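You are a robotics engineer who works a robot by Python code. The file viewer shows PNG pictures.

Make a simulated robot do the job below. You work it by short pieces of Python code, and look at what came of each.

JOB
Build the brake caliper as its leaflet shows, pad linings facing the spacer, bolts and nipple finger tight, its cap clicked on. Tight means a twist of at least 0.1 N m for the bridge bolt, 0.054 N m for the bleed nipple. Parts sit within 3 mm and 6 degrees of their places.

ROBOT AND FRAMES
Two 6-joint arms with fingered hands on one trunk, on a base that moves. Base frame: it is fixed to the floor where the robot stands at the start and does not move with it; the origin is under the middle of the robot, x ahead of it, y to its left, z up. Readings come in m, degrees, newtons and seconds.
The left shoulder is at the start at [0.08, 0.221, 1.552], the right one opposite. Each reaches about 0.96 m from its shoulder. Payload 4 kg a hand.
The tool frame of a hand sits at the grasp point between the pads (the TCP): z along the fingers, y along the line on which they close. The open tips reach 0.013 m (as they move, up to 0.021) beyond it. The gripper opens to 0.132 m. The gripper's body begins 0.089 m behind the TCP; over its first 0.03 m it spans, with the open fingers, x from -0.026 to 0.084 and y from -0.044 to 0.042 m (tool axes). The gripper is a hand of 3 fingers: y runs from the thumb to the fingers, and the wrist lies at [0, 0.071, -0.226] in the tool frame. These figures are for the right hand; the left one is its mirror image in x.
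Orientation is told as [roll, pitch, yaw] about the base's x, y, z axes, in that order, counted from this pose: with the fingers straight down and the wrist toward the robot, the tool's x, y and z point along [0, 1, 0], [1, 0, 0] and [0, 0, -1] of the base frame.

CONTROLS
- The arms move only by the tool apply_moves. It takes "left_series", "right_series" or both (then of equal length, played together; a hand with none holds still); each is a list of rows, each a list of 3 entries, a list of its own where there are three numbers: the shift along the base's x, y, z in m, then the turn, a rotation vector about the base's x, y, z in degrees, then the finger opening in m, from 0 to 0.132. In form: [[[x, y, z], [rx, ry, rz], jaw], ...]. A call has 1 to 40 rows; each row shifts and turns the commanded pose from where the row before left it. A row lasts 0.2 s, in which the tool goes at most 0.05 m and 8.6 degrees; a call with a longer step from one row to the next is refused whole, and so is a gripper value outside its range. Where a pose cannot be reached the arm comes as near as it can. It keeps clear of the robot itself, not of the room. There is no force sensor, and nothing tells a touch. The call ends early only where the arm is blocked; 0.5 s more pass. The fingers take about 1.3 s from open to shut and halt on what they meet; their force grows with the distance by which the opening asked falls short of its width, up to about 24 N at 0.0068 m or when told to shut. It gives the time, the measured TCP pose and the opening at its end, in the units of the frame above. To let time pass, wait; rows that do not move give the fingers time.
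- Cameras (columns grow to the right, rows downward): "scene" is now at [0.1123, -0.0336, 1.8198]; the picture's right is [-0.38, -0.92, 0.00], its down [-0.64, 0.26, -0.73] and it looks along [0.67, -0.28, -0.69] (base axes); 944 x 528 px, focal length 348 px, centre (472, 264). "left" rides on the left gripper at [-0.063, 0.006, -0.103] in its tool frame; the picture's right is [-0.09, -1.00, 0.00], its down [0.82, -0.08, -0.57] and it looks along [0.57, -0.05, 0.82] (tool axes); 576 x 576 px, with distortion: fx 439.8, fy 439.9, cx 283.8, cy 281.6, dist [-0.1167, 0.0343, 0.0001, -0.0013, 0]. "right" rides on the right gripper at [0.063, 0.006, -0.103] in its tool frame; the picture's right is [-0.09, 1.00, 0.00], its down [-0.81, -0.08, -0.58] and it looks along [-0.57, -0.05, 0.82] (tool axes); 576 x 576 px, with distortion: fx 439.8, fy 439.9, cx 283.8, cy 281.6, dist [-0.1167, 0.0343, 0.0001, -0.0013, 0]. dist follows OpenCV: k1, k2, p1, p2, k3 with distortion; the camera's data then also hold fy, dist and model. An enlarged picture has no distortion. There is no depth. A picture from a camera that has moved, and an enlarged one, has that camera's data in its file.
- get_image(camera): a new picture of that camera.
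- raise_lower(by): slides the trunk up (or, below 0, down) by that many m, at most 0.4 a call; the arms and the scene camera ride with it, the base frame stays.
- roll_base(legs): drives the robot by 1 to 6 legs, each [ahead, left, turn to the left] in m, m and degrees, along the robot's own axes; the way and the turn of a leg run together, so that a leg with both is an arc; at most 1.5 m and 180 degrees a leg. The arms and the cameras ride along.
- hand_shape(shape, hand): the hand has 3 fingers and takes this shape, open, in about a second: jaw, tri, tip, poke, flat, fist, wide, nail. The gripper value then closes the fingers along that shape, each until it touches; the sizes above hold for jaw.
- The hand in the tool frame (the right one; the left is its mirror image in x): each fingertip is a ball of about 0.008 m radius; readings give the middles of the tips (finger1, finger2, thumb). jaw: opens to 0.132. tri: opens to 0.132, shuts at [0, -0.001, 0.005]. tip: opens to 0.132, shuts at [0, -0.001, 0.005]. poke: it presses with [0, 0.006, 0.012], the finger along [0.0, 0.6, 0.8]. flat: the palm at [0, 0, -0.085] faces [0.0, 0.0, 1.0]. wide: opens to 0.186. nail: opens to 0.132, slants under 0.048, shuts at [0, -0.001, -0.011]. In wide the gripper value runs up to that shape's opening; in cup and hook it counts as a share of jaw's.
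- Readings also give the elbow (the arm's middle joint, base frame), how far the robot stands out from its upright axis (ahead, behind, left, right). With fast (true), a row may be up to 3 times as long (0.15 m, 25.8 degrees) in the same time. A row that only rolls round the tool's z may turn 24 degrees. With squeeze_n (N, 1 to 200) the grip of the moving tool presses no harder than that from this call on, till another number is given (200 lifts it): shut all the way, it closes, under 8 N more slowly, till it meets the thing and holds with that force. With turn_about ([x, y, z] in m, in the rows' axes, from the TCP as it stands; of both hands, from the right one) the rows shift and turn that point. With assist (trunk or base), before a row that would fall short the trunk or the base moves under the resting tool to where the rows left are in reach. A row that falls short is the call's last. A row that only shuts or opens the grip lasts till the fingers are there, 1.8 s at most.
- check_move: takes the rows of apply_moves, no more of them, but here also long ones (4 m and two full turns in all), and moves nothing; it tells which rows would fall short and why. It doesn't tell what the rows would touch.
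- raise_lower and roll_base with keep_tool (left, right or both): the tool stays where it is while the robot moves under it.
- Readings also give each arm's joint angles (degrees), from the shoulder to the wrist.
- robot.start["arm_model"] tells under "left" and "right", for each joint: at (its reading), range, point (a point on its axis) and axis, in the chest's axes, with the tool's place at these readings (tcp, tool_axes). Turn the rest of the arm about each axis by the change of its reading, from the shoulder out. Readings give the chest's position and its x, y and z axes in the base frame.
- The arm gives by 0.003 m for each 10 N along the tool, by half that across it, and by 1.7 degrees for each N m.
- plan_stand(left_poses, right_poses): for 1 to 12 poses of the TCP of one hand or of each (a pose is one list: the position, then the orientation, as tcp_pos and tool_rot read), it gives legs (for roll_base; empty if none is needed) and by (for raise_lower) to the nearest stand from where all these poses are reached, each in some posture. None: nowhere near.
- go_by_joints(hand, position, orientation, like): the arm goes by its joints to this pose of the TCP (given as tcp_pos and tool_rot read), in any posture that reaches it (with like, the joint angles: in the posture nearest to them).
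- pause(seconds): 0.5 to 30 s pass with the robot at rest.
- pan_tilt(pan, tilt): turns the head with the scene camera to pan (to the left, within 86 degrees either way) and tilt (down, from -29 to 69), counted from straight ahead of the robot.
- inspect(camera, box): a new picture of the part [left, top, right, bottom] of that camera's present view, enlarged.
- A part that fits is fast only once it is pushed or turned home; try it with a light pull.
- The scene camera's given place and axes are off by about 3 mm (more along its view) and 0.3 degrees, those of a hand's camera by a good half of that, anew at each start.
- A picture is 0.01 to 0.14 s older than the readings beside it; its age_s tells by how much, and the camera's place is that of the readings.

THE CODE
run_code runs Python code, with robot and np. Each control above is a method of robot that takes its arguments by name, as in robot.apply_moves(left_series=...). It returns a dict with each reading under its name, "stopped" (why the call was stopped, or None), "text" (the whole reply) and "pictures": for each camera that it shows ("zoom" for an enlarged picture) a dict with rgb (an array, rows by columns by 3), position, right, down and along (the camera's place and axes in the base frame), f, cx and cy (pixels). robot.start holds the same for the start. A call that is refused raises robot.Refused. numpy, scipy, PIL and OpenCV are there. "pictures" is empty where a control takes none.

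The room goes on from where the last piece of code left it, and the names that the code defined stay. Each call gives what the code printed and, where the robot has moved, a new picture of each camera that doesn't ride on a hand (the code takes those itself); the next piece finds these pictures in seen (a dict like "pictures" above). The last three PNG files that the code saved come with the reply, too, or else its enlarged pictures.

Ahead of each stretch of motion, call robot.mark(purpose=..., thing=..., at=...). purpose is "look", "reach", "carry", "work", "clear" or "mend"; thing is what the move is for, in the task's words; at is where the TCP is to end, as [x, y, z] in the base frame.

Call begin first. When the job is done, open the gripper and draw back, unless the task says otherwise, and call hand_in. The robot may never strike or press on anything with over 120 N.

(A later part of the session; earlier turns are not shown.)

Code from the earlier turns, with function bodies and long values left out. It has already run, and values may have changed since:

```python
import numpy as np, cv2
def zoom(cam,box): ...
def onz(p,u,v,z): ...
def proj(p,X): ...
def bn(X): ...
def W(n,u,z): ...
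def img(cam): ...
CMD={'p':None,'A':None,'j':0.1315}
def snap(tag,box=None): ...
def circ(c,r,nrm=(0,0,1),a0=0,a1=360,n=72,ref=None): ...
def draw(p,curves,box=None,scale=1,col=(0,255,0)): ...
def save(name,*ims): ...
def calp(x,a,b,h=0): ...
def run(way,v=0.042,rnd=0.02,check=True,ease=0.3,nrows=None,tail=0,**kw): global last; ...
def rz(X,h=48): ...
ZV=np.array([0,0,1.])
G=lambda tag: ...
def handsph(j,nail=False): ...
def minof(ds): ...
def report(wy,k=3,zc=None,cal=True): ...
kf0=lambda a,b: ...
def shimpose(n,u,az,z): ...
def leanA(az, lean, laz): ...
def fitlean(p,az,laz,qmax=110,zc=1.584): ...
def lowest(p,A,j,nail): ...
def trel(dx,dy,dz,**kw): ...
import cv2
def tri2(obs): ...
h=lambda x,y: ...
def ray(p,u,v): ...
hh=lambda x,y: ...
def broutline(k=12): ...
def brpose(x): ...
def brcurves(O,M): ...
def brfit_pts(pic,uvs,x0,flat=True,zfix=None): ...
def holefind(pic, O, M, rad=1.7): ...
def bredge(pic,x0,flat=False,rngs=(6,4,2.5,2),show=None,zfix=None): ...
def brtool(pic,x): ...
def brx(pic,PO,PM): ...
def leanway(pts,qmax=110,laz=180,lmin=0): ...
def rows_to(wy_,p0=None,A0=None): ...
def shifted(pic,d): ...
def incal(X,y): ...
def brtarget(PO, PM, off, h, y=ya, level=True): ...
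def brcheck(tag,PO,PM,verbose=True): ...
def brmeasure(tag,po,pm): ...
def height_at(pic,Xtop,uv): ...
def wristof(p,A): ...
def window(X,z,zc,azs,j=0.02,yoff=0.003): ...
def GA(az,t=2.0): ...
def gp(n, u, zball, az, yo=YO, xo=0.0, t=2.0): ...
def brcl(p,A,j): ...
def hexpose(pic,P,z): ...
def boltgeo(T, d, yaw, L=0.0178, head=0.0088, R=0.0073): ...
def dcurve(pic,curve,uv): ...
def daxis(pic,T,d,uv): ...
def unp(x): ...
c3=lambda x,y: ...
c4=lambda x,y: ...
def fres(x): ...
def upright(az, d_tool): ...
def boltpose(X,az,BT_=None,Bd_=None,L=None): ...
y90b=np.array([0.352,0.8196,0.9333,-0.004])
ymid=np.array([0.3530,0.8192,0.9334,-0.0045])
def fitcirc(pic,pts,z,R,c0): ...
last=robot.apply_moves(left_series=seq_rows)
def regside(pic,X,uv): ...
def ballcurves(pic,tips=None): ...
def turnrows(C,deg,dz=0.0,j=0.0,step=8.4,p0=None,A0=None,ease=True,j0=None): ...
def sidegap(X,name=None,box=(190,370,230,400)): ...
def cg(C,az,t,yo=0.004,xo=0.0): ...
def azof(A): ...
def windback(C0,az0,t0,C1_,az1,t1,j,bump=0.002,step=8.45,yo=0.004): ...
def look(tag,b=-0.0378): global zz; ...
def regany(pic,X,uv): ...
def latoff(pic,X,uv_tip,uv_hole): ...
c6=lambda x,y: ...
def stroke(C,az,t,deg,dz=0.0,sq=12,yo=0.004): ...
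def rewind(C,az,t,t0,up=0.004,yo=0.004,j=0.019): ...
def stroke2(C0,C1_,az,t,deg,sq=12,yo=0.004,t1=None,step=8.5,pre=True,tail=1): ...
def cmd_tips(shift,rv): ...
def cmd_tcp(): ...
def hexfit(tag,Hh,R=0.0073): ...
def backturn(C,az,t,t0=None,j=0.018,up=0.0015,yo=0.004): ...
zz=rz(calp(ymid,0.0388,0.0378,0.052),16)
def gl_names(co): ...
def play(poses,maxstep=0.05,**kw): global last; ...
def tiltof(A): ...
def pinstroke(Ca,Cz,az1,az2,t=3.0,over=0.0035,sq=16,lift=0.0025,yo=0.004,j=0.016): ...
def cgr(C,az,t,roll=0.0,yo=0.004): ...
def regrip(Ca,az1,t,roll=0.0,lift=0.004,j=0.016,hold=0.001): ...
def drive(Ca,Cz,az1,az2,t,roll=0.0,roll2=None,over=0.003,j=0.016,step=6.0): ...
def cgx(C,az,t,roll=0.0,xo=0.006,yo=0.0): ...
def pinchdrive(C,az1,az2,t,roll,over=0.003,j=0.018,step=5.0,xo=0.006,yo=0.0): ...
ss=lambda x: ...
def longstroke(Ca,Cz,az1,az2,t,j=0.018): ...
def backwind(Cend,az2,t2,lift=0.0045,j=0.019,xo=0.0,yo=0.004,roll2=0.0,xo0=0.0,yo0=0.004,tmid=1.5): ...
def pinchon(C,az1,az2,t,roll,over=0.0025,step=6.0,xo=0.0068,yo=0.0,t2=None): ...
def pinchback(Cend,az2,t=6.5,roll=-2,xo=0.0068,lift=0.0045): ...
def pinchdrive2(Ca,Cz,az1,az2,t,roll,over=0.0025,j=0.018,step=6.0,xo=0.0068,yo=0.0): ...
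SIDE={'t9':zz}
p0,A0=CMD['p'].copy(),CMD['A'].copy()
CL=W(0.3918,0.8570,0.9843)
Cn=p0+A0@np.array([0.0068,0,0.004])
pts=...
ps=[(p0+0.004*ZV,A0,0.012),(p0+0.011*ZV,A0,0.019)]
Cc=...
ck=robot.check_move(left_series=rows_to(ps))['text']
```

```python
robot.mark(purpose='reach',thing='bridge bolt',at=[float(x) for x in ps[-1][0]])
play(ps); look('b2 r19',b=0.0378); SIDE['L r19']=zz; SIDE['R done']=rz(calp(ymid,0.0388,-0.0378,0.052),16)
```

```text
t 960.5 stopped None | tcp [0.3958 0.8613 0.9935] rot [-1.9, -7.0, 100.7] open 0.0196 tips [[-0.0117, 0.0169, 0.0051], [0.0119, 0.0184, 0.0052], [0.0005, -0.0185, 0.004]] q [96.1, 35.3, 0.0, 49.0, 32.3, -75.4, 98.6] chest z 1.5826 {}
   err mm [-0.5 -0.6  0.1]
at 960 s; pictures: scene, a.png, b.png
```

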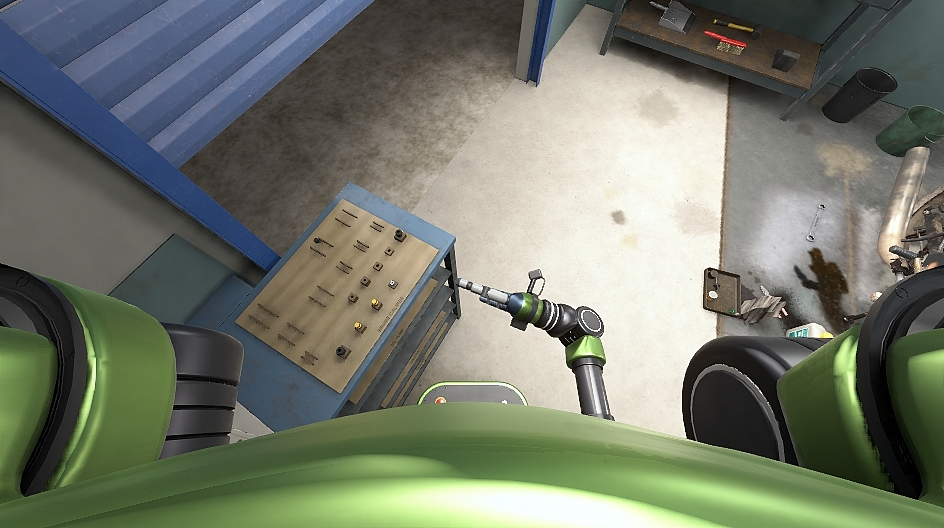

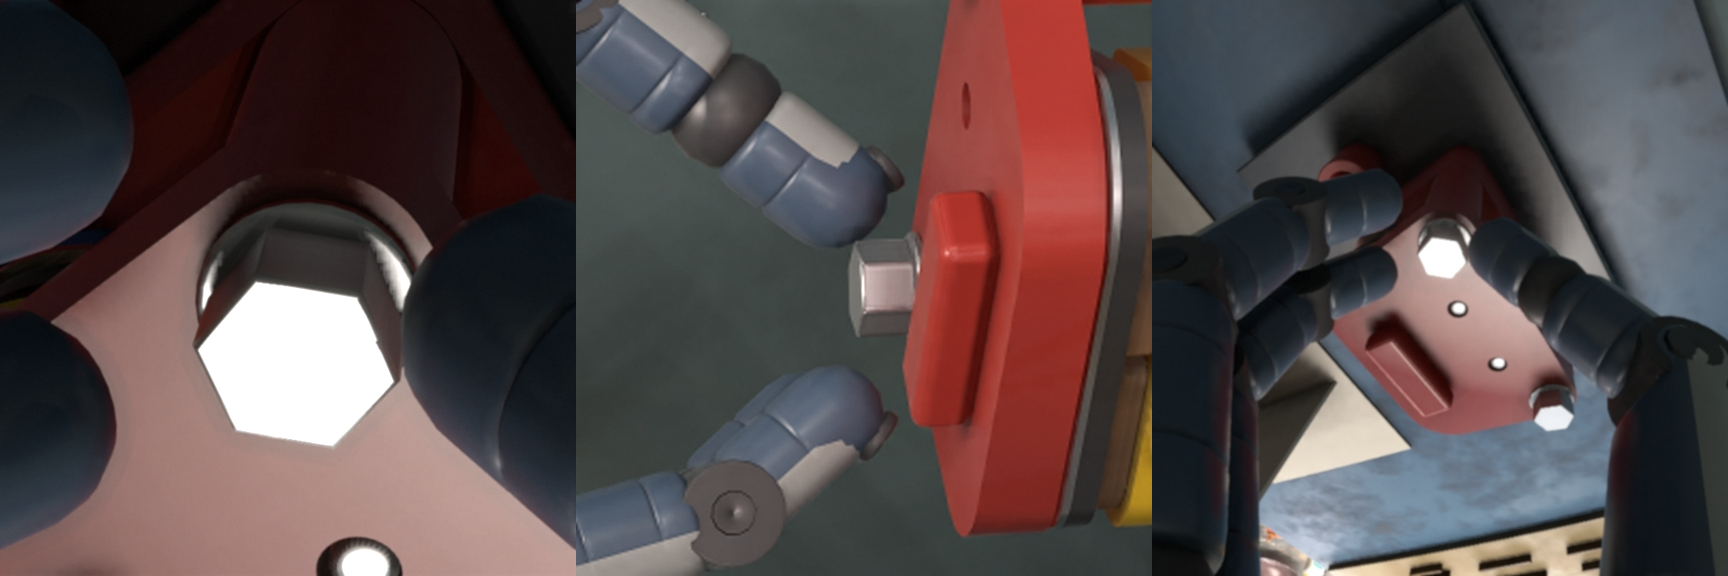

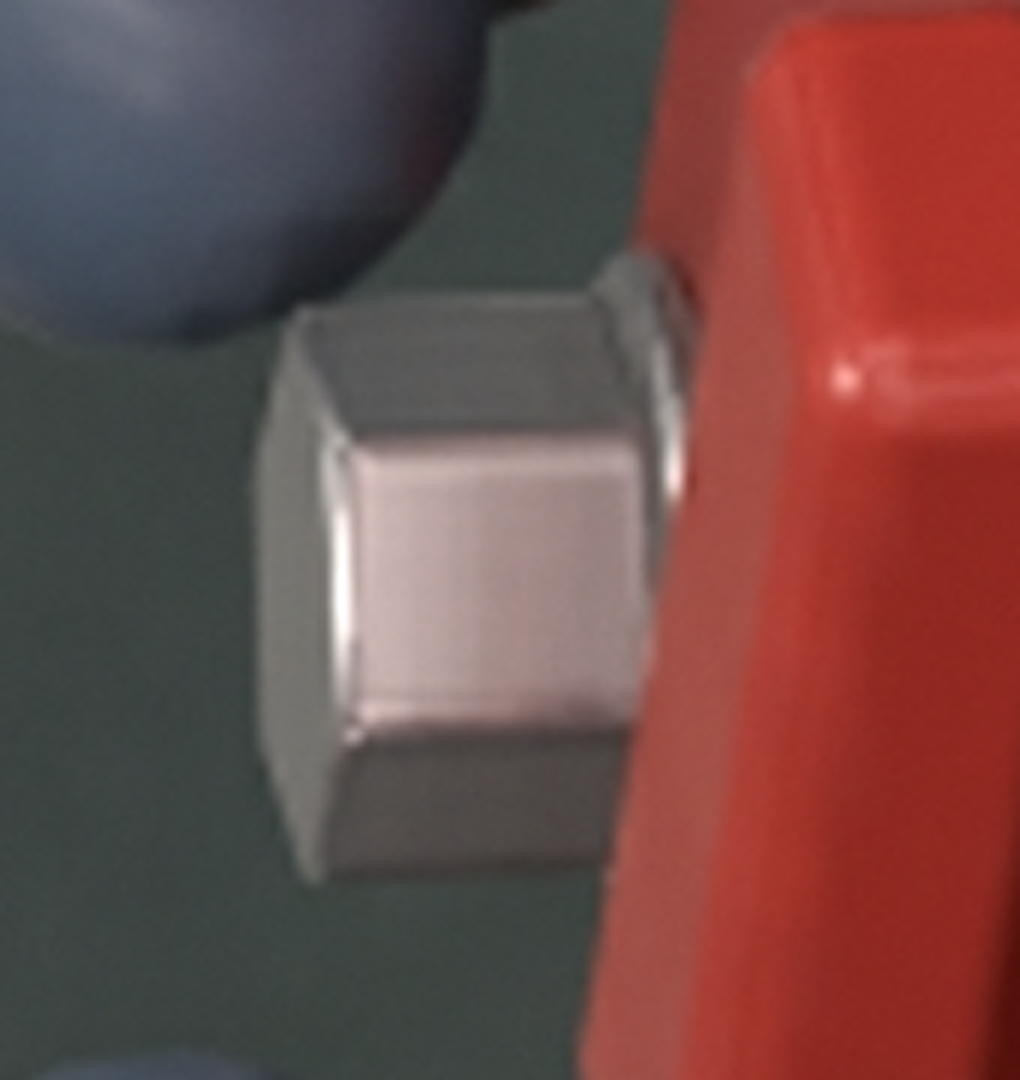

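```python
Hh=[(254,281),(356,296),(395,380),(333,447),(235,431),(197,347)]
c,a=hexfit('b2 r19 z',Hh,R=0.0071); print(c,a,'aligned',(a+30)%60+120)
X=W(*c); print('in tool (cmd)',np.round(CMD['A'].T@(X-CMD['p'])*1000,1))
Cc=W((c[0]+0.3918)/2,(c[1]+0.8570)/2,0.9843); print(bn(Cc))
assert np.hypot(c[0]-0.3918,c[1]-0.857)<0.0015
ps=pinchdrive2(Cc,Cc,142,120,6.5,-2,over=0.0018,step=5,xo=0.007)
ck=robot.check_move(left_series=rows_to(ps))['text']; print(len(ps),ck[:20], max(wristof(p,A)[0] for p,A,_ in ps))
if ck.startswith('every'):
    robot.mark(purpose='work',thing='bridge bolt',at=[float(x) for x in ps[-1][0]])
    play(ps,squeeze_n=24); look('b2 t20',b=0.0378); SIDE['L t20']=zz
```

```text
[0.3924 0.8571 0.9887] 19.992707733086814 aligned 169.99270773308683
in tool (cmd) [ 6.4 -0.5  4.4]
[0.3921 0.857  0.9843]
11 every row is in reac 0.36895828138256864
t 963.7 stopped None | tcp [0.401  0.8625 0.988 ] rot [-2.4, -7.0, 78.5] open 0.0017 tips [[-0.0115, -0.0096, -0.0027], [0.0123, 0.0086, 0.0026], [0.0004, -0.003, 0.0001]] q [96.2, 40.4, 0.0, 39.1, 33.3, -83.0, 76.5] chest z 1.5836 {}
   err mm [2.7 2.4 1.3]
at 964 s; pictures: scene, a.png, b.png
```

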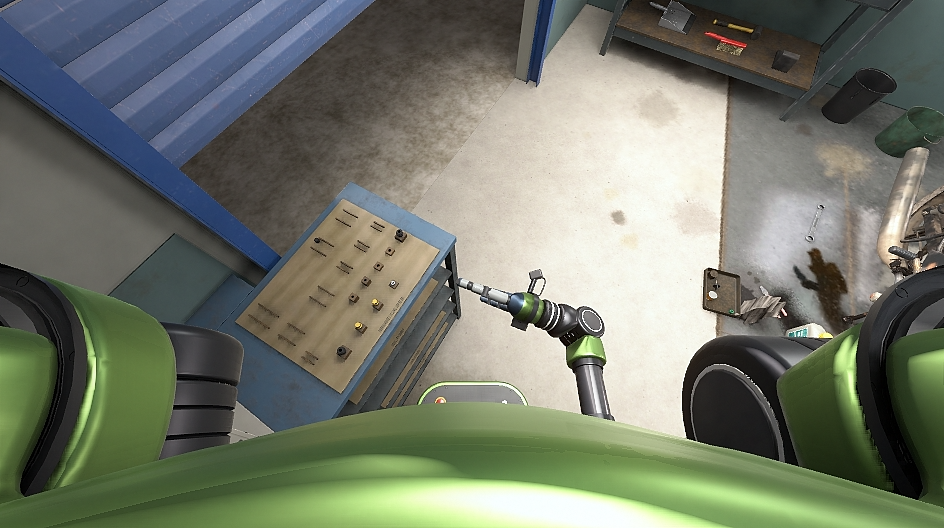

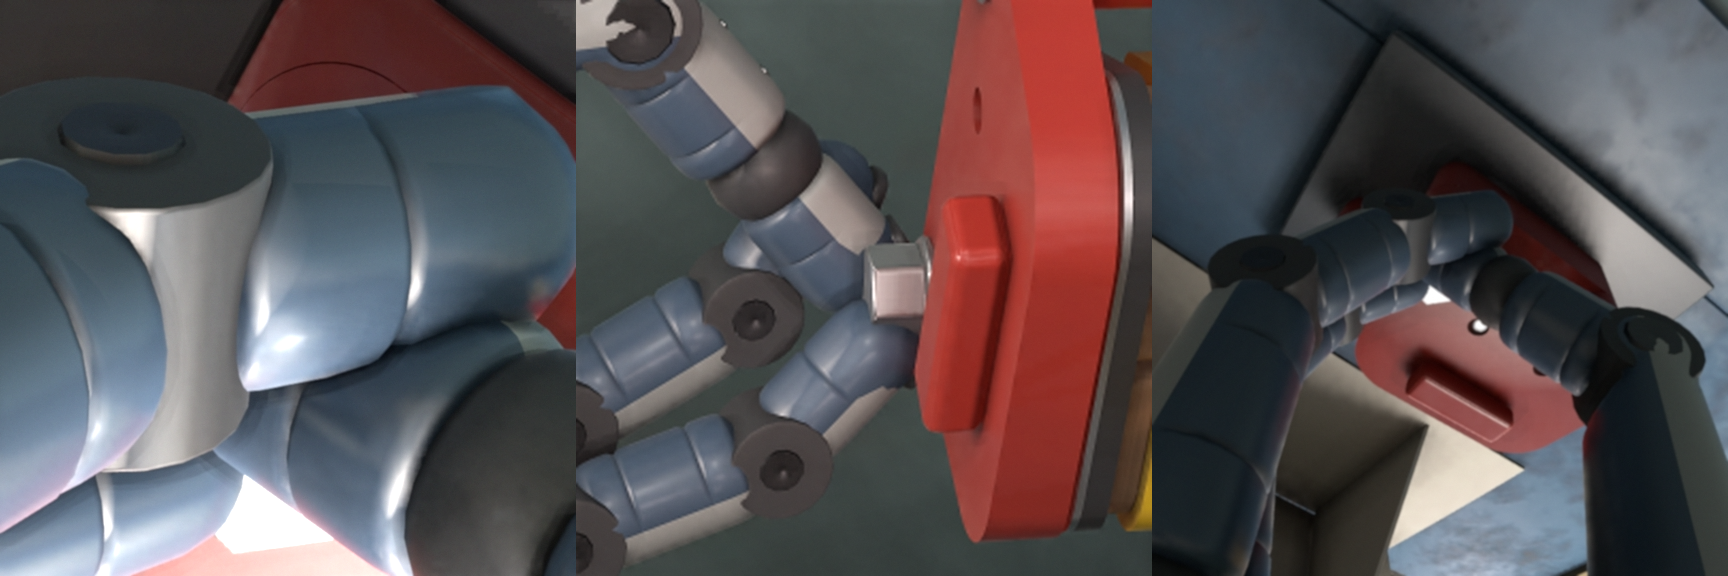

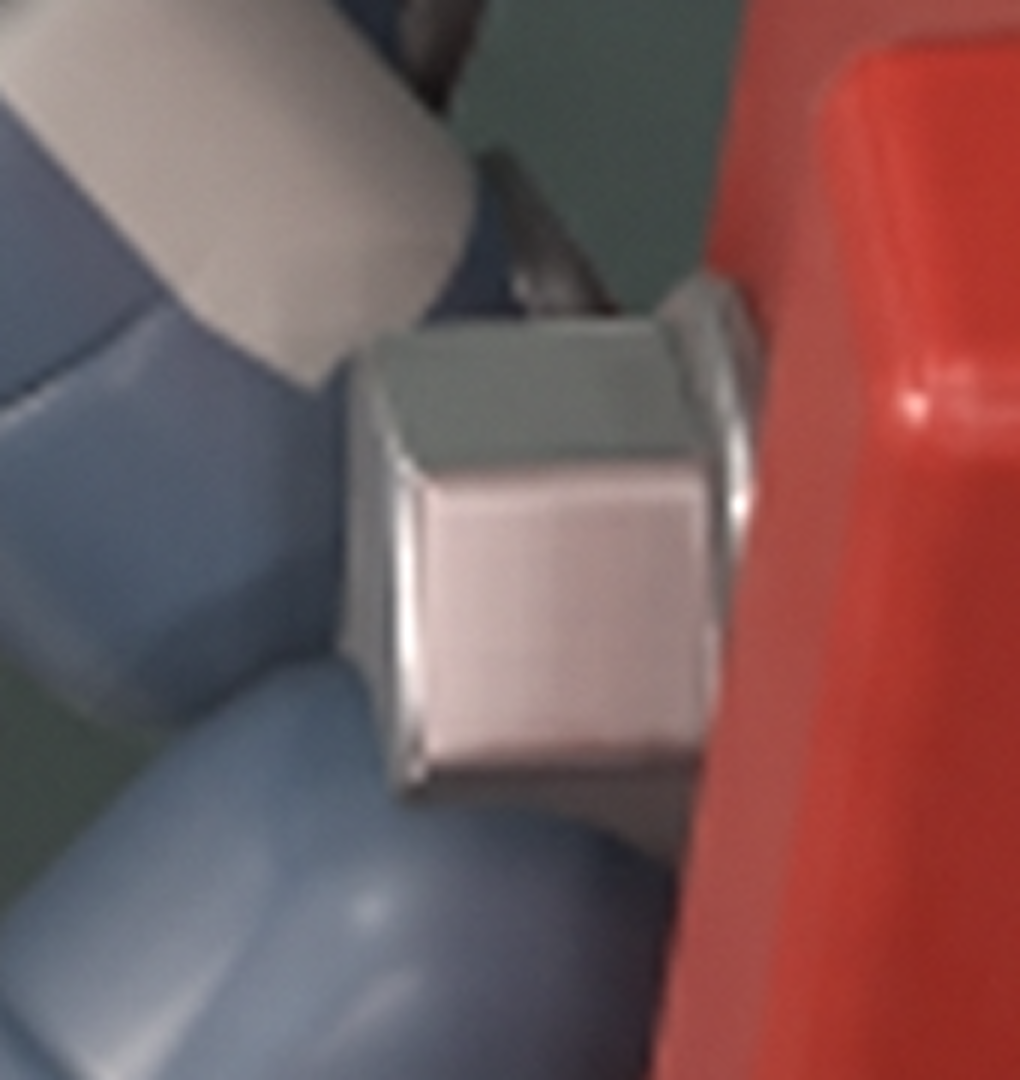

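```python
ims=[]
PZ={}
for nm,X in [('bush1',W(0.0714,0.453,0.917)),('pinA',W(0.0702,0.3786,0.92)),('pinB',W(0.0702,0.305,0.92)),('nip',W(0.066,0.2305,0.908)),('bush2',W(0.14,0.09,0.917)),('cap',W(0.355,0.231,0.897))]:
    print(nm,proj(img('right'),X))
    try:
        PZ[nm]=rz(X,40); ims.append(PZ[nm]['rgb'])
    except Exception as e: print(e)
save('a.png',*ims[:3]); save('b.png',*ims[3:]); save('c.png',img('right')['rgb'])
```

```text
bush1 [327.2499 308.1564]
pinA [344.681 258.945]
pinB [367.4241 199.6991]
nip [408.06   131.3566]
bush2 [418.1133 -56.6012]
cap [317.1038  52.1143]
at 964 s; pictures: a.png, b.png, c.png
```

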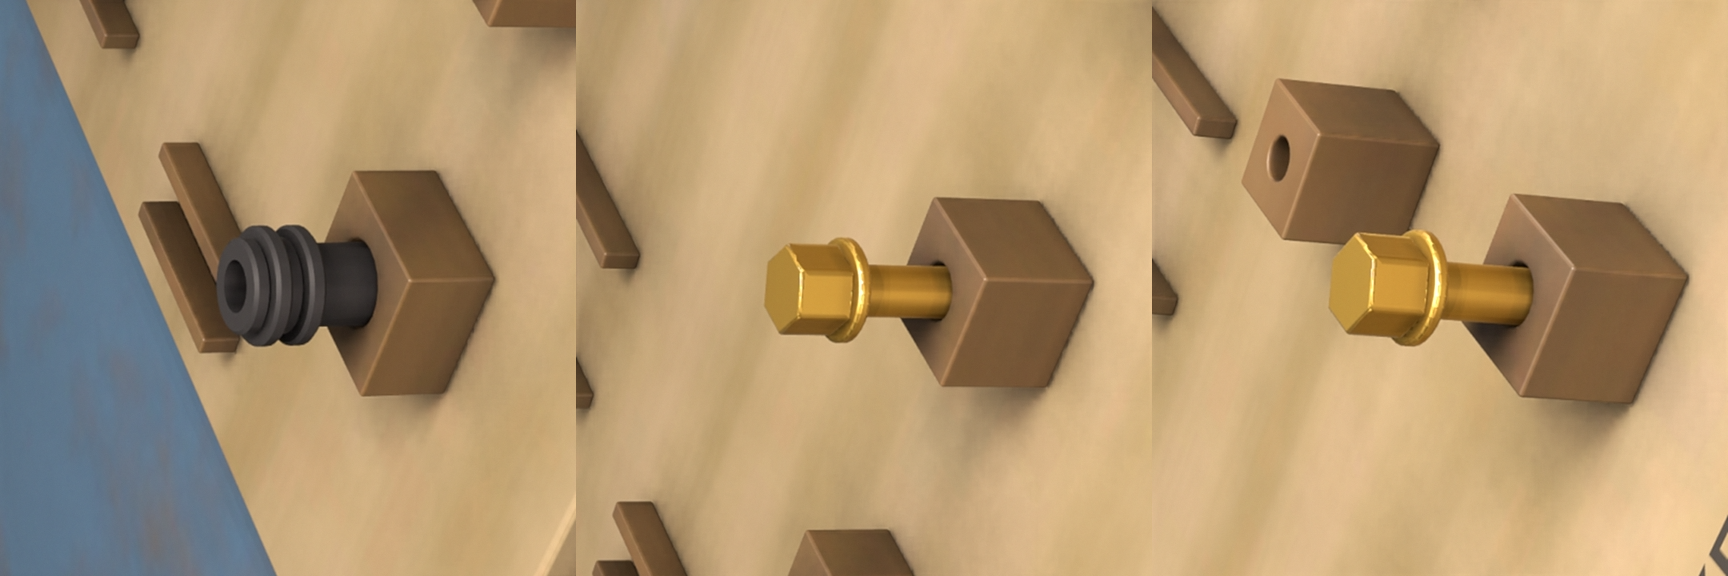

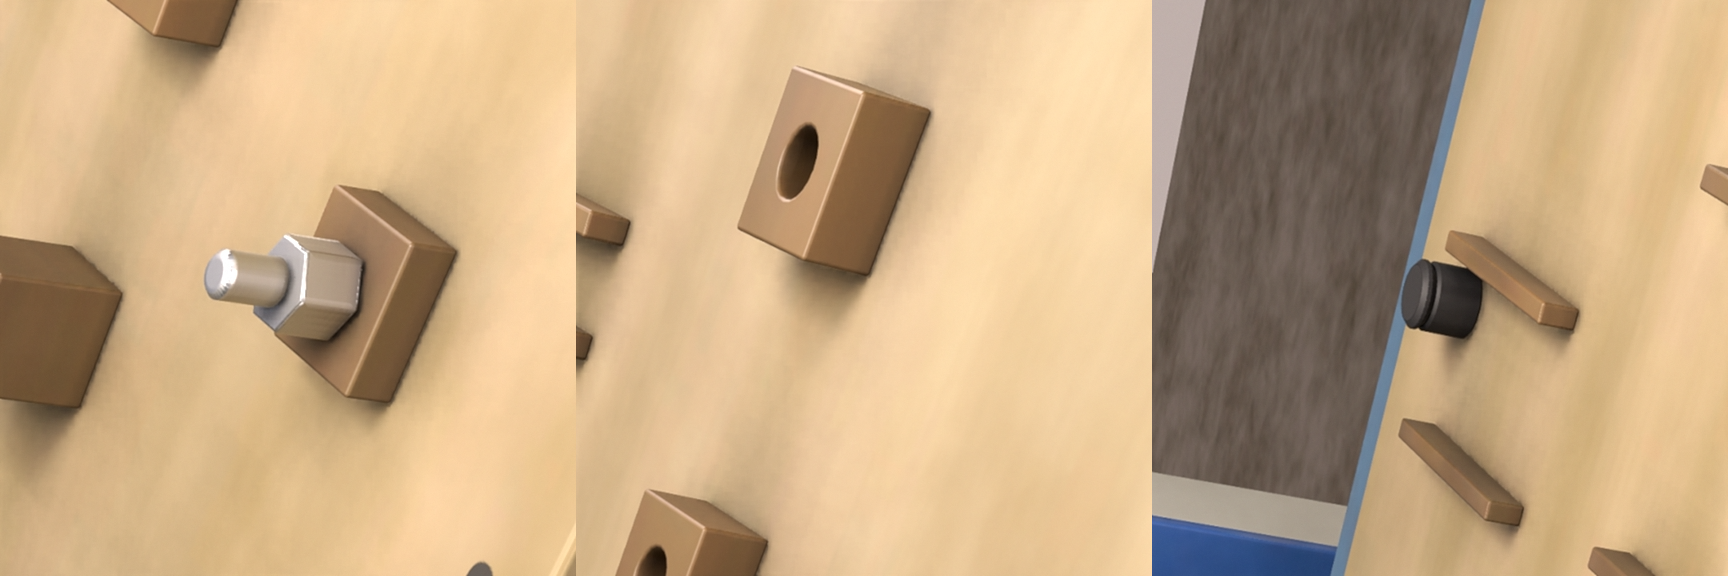

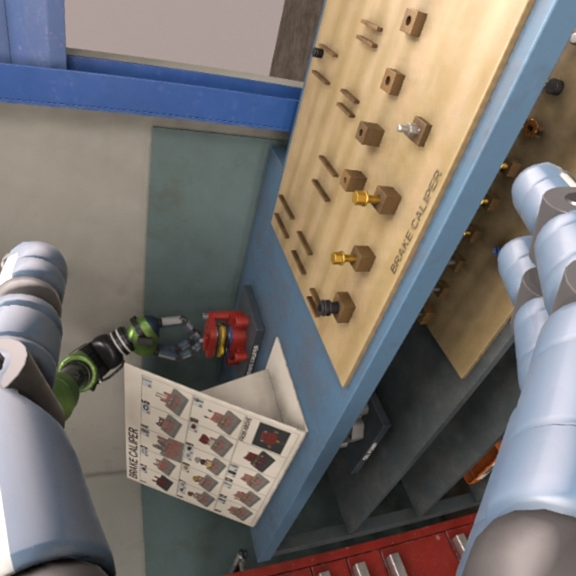

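```python
def rot(im): return np.ascontiguousarray(np.rot90(im,-1))
z1=zoom('right',[178,445,238,505]); z2=zoom('right',[228,410,298,480]); z3=zoom('right',[180,400,250,470]); z4=zoom('right',[205,450,285,530])
save('a.png',cv2.resize(rot(z1['rgb']),None,fx=1.5,fy=1.5,interpolation=cv2.INTER_CUBIC),cv2.resize(rot(z2['rgb']),None,fx=1.5,fy=1.5,interpolation=cv2.INTER_CUBIC))
save('b.png',cv2.resize(rot(z3['rgb']),None,fx=1.5,fy=1.5,interpolation=cv2.INTER_CUBIC),cv2.resize(rot(z4['rgb']),None,fx=1.5,fy=1.5,interpolation=cv2.INTER_CUBIC))
```

```text
at 964 s; pictures: a.png, b.png
```

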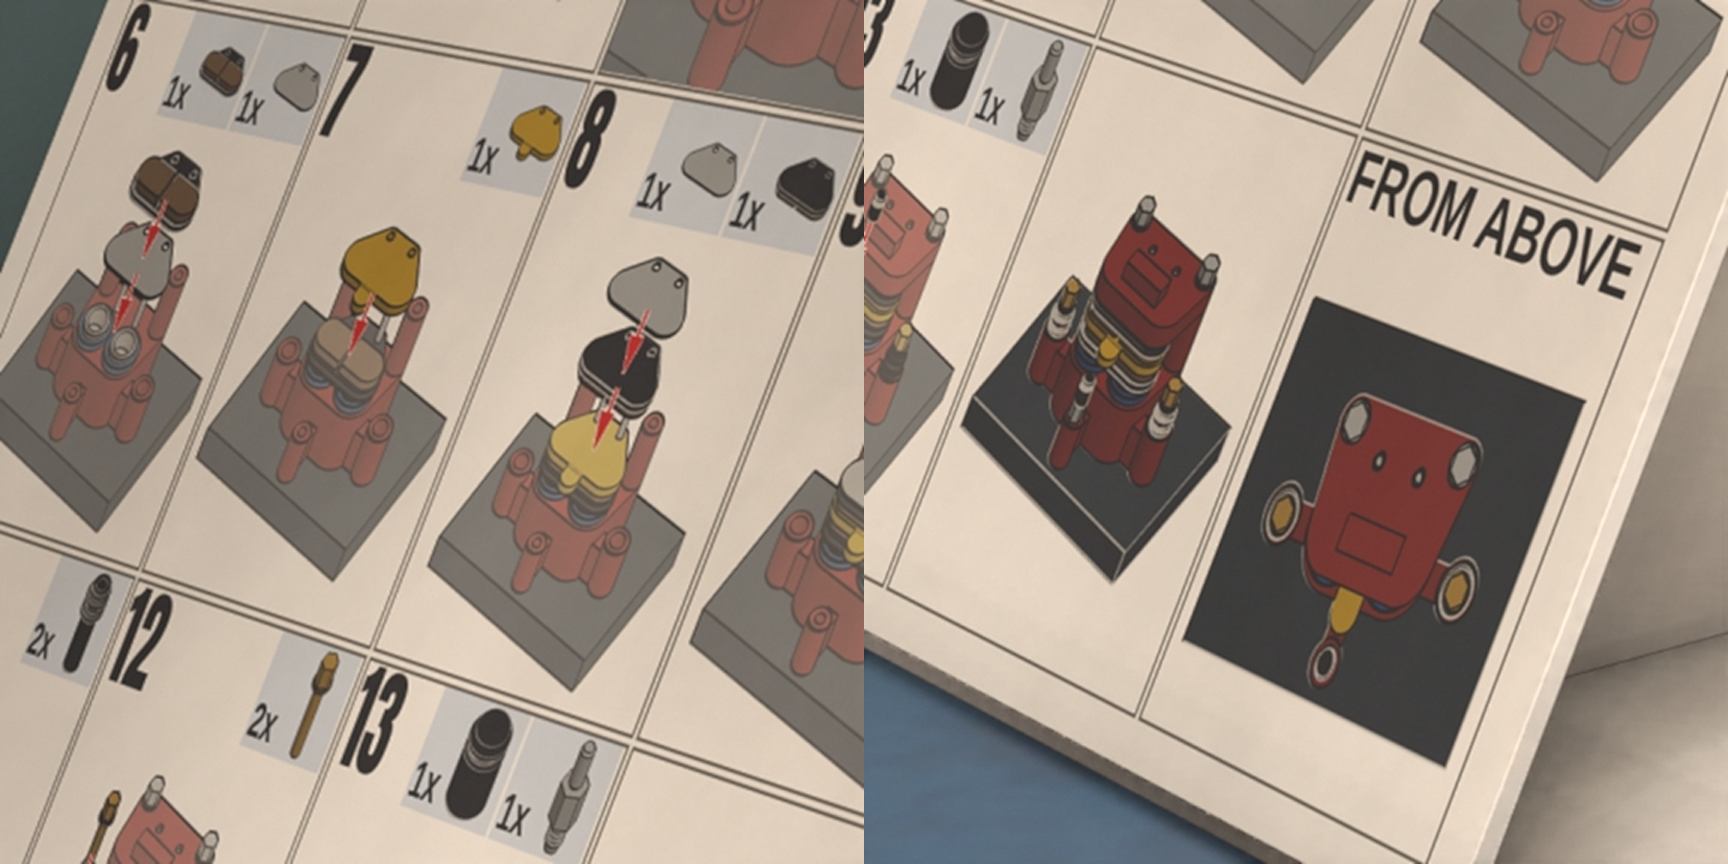

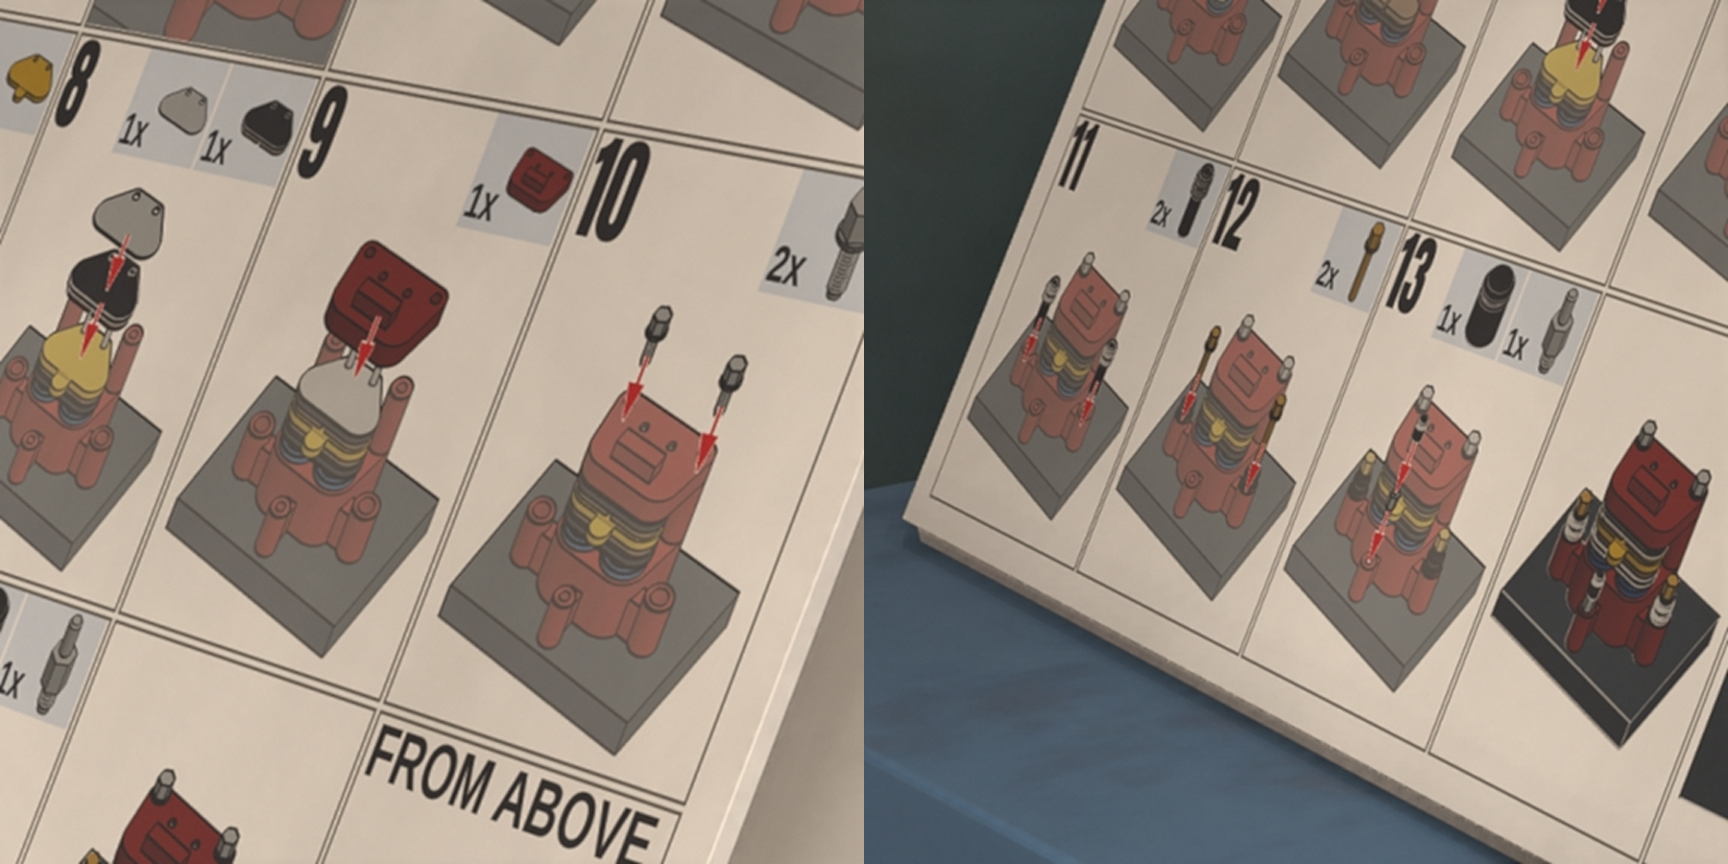

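```python
def ortho(pic,y,h,ar=(-0.07,0.06),br=(-0.08,0.08),s=5000):
    aa=np.arange(ar[1],ar[0],-1/s); bb=np.arange(br[1],br[0],-1/s)
    B_,A_=np.meshgrid(bb,aa); O=calp(y,0,0,h); ea=calp(y,1,0,h)-O; eb=calp(y,0,1,h)-O
    X=O+A_.reshape(-1,1)*ea+B_.reshape(-1,1)*eb
    q=proj(pic,X).reshape(A_.shape+(2,)).astype(np.float32)
    im=cv2.remap(np.ascontiguousarray(pic['rgb']),q[...,0],q[...,1],cv2.INTER_CUBIC)
    for a_ in np.arange(np.ceil(ar[0]*100),ar[1]*100+0.01):
        for b_ in np.arange(np.ceil(br[0]*100),br[1]*100+0.01):
            cv2.circle(im,(int(round((br[1]-b_/100)*s)),int(round((ar[1]-a_/100)*s))),2 if (a_ or b_) else 5,(0,255,0) if (a_ and b_) else (255,255,0),-1)
    return im
save('a.png',ortho(G('b2 r19'),y90b,0.045),ortho(G('b2 r17'),ymid,0.045))
save('b.png',ortho(G('b1 t5'),ymid,0.045),ortho(G('b2 t18'),ymid,0.0195))
```

```text
at 964 s; pictures: a.png, b.png
```

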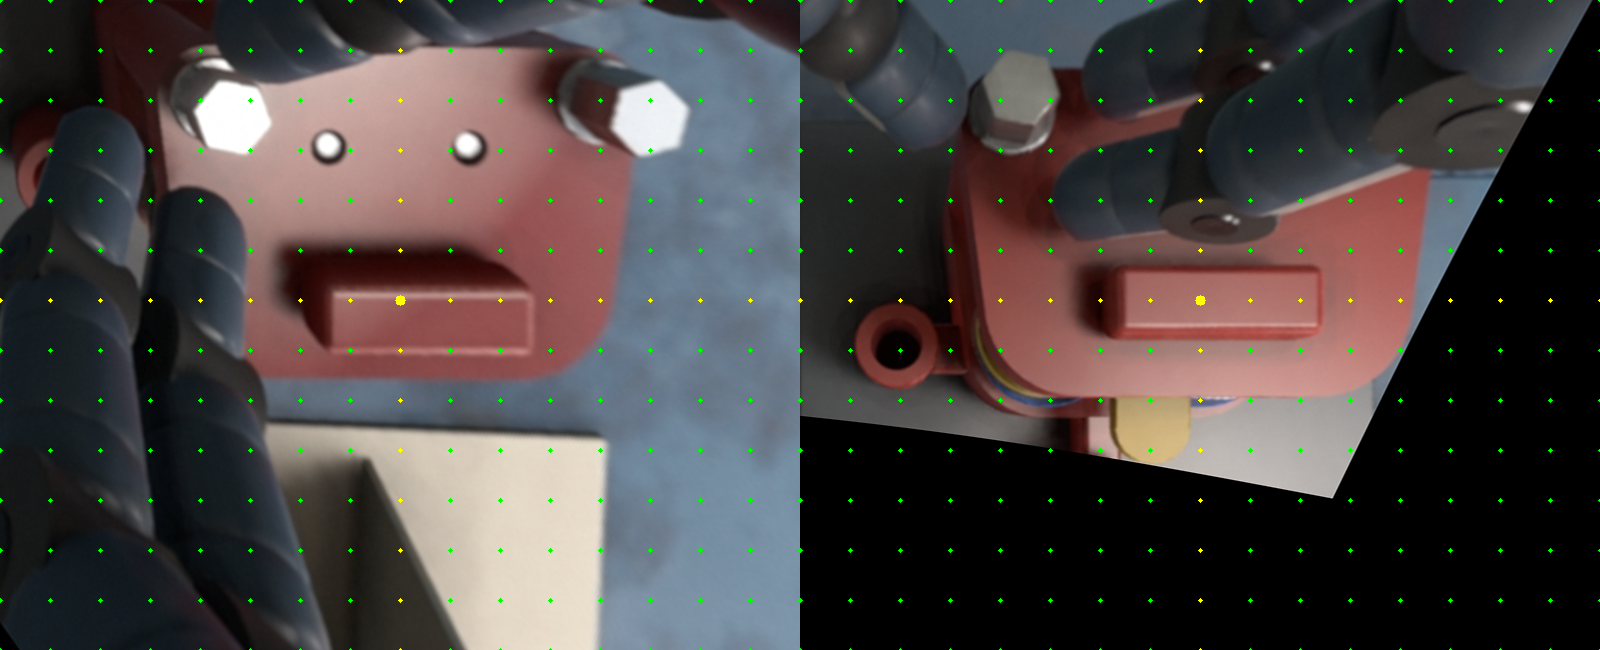

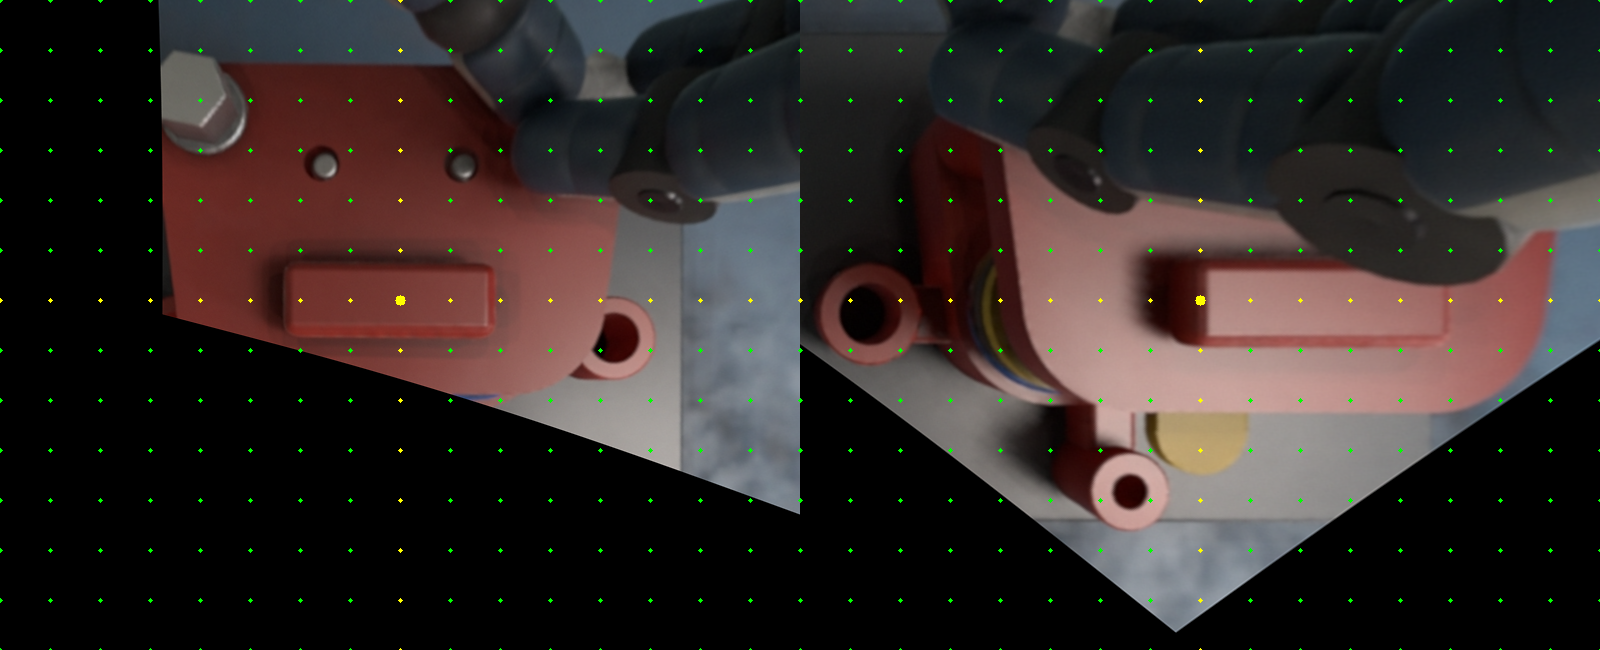

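```python
def hullsd(cs):
    th=np.radians(np.arange(0,360,3)); N=np.c_[np.cos(th),np.sin(th)]
    sup=np.max([N@np.array(c[:2])+c[2] for c in cs],0)
    return lambda P:(P@N.T-sup).max(1)
OBS={'bridge':(hullsd([(0,.025,.0178),(0,-.025,.0178),(.0388,.0378,.0098),(.0388,-.0378,.0098)]),0.033,0.045),
 'rib':(hullsd([(-.002,.018,.003),(-.002,-.018,.003),(.006,.018,.003),(.006,-.018,.003)]),0.045,0.0535),
 'stack':(hullsd([(0,.0248,.0172),(0,-.0248,.0172),(.029,.014,.008),(.029,-.014,.008)]),0.0,0.033),
 'boot':(hullsd([(0,.0225,.0205),(0,-.0225,.0205)]),0,0.006),
 'tab':(hullsd([(-.01,0,.0095),(-.024,0,.0095)]),0.0165,0.0225),
 'house':(hullsd([(0,.0225,.026),(0,-.0225,.026),(.0388,.0378,.0098),(.0388,-.0378,.0098)]),-0.03,0.0),
 'postL':(hullsd([(.0388,.0378,.0098)]),0,0.055),'postR':(hullsd([(.0388,-.0378,.0098)]),0,0.055),
 'earL':(hullsd([(-.002,.0616,.012)]),-0.03,-0.0041),'earR':(hullsd([(-.002,-.0616,.012)]),-0.03,-0.0041),
 'boss':(hullsd([(-.0438,0,.0088)]),-0.03,-0.0059),'web':(hullsd([(-.0438,0,.005),(-.02,0,.005)]),-0.03,-0.0085)}
def cal2(p,A,j,y=None,S=None,skip=()):
    y=ymid if y is None else y; S=handsph(j) if S is None else S
    Pw=p+S[:,:3]@A.T; O=calp(y,0,0,0); ea=calp(y,1,0,0)-O; eb=calp(y,0,1,0)-O
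    P=np.c_[(Pw-O)@ea,(Pw-O)@eb]; h=Pw[:,2]-O[2]; o={}
    for k,(f,lo,hi) in OBS.items():
        if k in skip: continue
        d=f(P); v=np.maximum(lo-h,h-hi); o[k]=float(np.min(np.hypot(np.maximum(d,0),np.maximum(v,0))+np.minimum(np.maximum(d,v),0)-S[:,3]))
    return o
def worst(ds):
    m=minof(ds); k=sorted(m,key=m.get)[:2]; return ' '.join('%s %.1f'%(x,m[x]*1000) for x in k)
for b_,azs in ((0.0616,(200,190,180,170,30,20,10)),(-0.0616,(190,180,170,160,-10,-20,-30,-40))):
    for az in azs:
        out=[]
        for t_,roll in ((0,0),(8,0),(8,6),(8,-6)):
            ds=[cal2(*cgr(calp(ymid,-0.002,b_,h_),az,t_,roll,yo=0.0027),j_,skip=('earL','earR')) for h_ in (0.0075,0.02,0.03,0.04,0.05) for j_ in (0.011,0.018)]
            out.append(worst(ds))
        print(b_,az,' | '.join(out))
```

```text
0.0616 200 bridge -2.8 boot -2.5 | bridge -2.8 stack -2.1 | bridge -2.6 stack -1.8 | bridge -3.3 stack -2.5
0.0616 190 bridge -0.6 boot -0.6 | bridge -0.7 boot -0.0 | bridge -0.6 stack 0.2 | bridge -0.7 boot -0.6
0.0616 180 house 1.4 boot 1.7 | bridge 1.8 boot 2.1 | bridge 1.8 stack 2.6 | bridge 1.1 postL 1.1
0.0616 170 bridge -4.0 postL -4.0 | bridge -3.4 postL -3.4 | bridge -0.3 postL -0.3 | bridge -6.7 postL -6.7
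0.0616 30 bridge 3.6 house 3.8 | house 3.1 bridge 3.5 | house 2.9 bridge 3.6 | house 3.2 bridge 3.6
0.0616 20 bridge 1.2 house 2.2 | bridge 1.1 house 3.4 | postL -0.0 bridge 0.8 | bridge 1.2 house 4.5
0.0616 10 bridge -1.1 postL -1.1 | bridge -1.3 postL -0.9 | postL -5.7 bridge -4.5 | bridge -0.9 postL 3.4
-0.0616 190 bridge -4.4 postR -4.4 | bridge -3.8 postR -3.8 | bridge -7.1 postR -7.1 | bridge -0.7 postR -0.7
-0.0616 180 house 1.4 boot 1.9 | bridge 1.9 boot 2.2 | bridge 0.7 postR 0.7 | bridge 2.0 stack 2.7
-0.0616 170 bridge -0.5 boot -0.5 | bridge -0.6 boot 0.1 | bridge -0.6 boot -0.5 | bridge -0.5 stack 0.3
-0.0616 160 bridge -2.7 boot -2.4 | bridge -2.7 stack -1.9 | bridge -3.1 stack -2.3 | bridge -2.5 stack -1.7
-0.0616 -10 postR -1.5 bridge -1.4 | bridge -1.6 postR -1.2 | bridge -1.0 postR 3.1 | postR -6.0 bridge -4.8
-0.0616 -20 bridge 1.0 house 2.1 | bridge 1.0 house 3.3 | bridge 1.1 house 4.5 | postR -0.3 bridge 0.5
-0.0616 -30 bridge 3.5 house 3.7 | house 3.2 bridge 3.4 | house 3.4 bridge 3.5 | house 3.0 bridge 3.4
-0.0616 -40 house 3.0 bridge 3.2 | house 0.6 boot 3.0 | house 0.7 boot 3.2 | house 0.4 bridge 2.2
at 964 s; pictures: none, as the robot has not moved
```

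```python
pz=PZ['bush1']
def bushgeo(T,d=-ZV):
    return [circ(T,0.0041,nrm=d),circ(T,0.0075,nrm=d),circ(T+d*0.003,0.0094,nrm=d),circ(T+d*0.0135,0.0094,nrm=d),circ(T+d*0.0135,0.0067,nrm=d),circ(T+d*0.0225,0.0067,nrm=d),circ(T+d*0.0366,0.0067,nrm=d)]
T1=onz(pz,235,285,0.927); print(bn(T1))
save('a.png',draw(pz,bushgeo(T1),box=[180,150,520,420],scale=3))
print('shoulder',bn(np.array(last['chest position'])+np.array(last['chest axes']).T@np.array([0.075,0.221,0])))
def wp(n,u,z,az,j,t=3,yo=0.0027): return cg(W(n,u,z),az,t,yo=yo)+(j,)
way=[wp(0.392,0.857,1.012,120,0.024,6),wp(0.38,0.79,1.03,116,0.03,4),wp(0.345,0.66,1.03,106,0.03),wp(0.25,0.545,1.02,97,0.03),wp(0.11,0.465,0.985,90,0.03),wp(0.0714,0.453,0.95,90,0.03)]
report(way,2,cal=True)
```

```text
[0.0712 0.452  0.927 ]
shoulder [-0.1148  0.546   1.5827]
q6 [86, 89, 94, 97, 100, 102, 103, 101, 97, 90, 85, 80]
D [690, 684, 660, 638, 602, 571, 527, 489, 453, 428, 434, 442]
fore [69, 73, 63, 57, 46, 45, 57, 85, 95, 138, 147, 157]
{'house': 0.0567, 'stack': 0.0501, 'pins': 0.022, 'posts': 0.0246, 'boss': 0.0958, 'ears': 0.0657, 'base': 0.0861, 'rib': 0.1327, 'board': -0.1415, 'wall': 0.0267}
at 964 s; pictures: a.png
```

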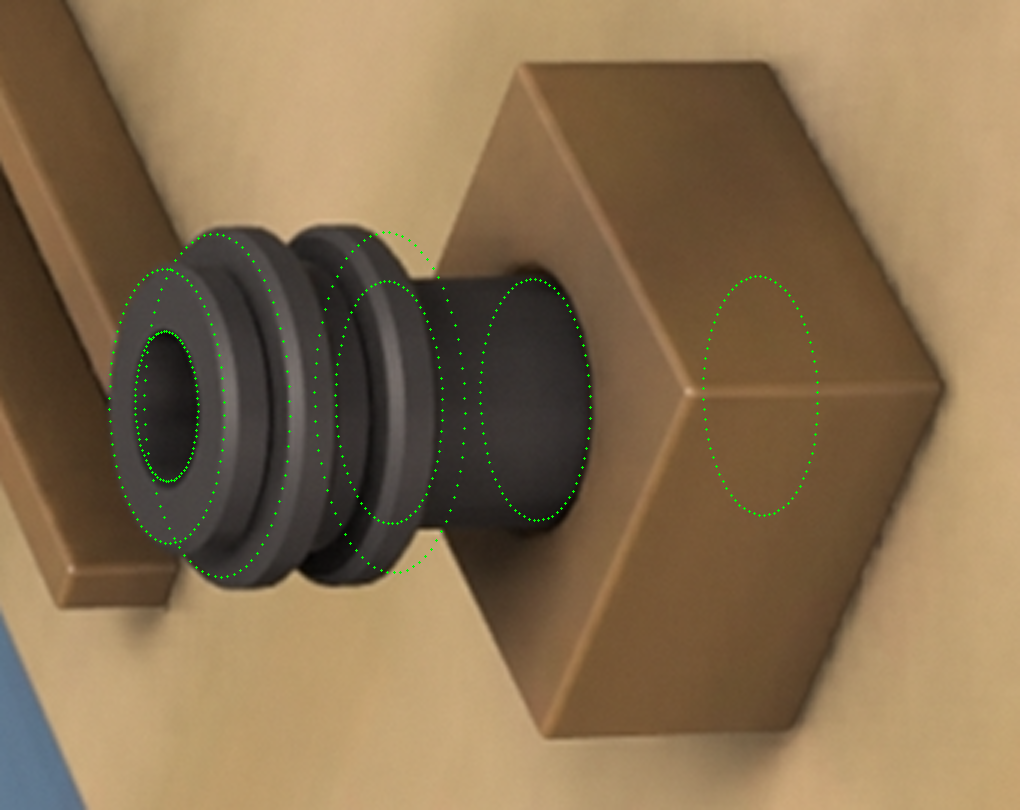

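```python
p0,A0=CMD['p'].copy(),CMD['A'].copy()
robot.mark(purpose='clear',thing='bridge bolt',at=[float(x) for x in p0+0.012*ZV])
play([(p0+0.002*ZV,A0,0.012),(p0+0.005*ZV,A0,0.02),(p0+0.012*ZV,A0,0.021)])
SIDE['L done']=rz(calp(ymid,0.0388,0.0378,0.052),16)
way=[wp(0.392,0.857,1.012,120,0.024,6),wp(0.38,0.79,1.03,116,0.028,4),wp(0.345,0.66,1.03,106,0.028),wp(0.25,0.545,1.02,97,0.028),wp(0.10,0.462,0.985,90,0.028),wp(0.0713,0.4525,0.955,90,0.028),wp(0.0713,0.4525,0.942,90,0.028)]
robot.mark(purpose='reach',thing='bush',at=[float(x) for x in way[-1][0]])
run(way,v=0.04,tail=2)
snap('bu1 hov'); snap('bu1 hov z',(200,130,400,330)); zz=rz(W(0.0713,0.4525,0.927),40)
save('a.png',G('bu1 hov')['rgb'],G('bu1 hov z')['rgb'],zz['rgb']); save('b.png',cv2.resize(SIDE['L done']['rgb'][190:370,230:400],None,fx=6,fy=6,interpolation=cv2.INTER_CUBIC))
```

```text
t 965.1 stopped None | tcp [0.396  0.86   0.9987] rot [-2.0, -6.9, 78.5] open 0.0203 tips [[-0.0121, 0.0176, 0.0049], [0.0118, 0.0181, 0.0051], [0.0, -0.021, 0.0056]] q [96.3, 39.2, 0.0, 43.2, 33.0, -85.8, 78.5] chest z 1.5832 {}
   err mm [-2.3 -0.  -0. ]
NOT RUN: left hand would fall short: row 17, 18, 19, 20 (row 17: the arm would meet the robot's body; short by 0.007 m and 0.0 degrees; no clear posture reaches the last pose from here; it does with the base 0.1 m ahead and 0.0 to the left; it does with the tool turned by [-11.0, 10.0, 0.0] degrees about the base axes; with assist the robot looks for a place from which the rows are in reach)
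left fingertips at the last pose, as now bent (base frame): [[0.759, -0.084, 0.943], [0.741, -0.068, 0.943], [0.724, -0.105, 0.94]]
at 965 s; pictures: scene, a.png, b.png
```

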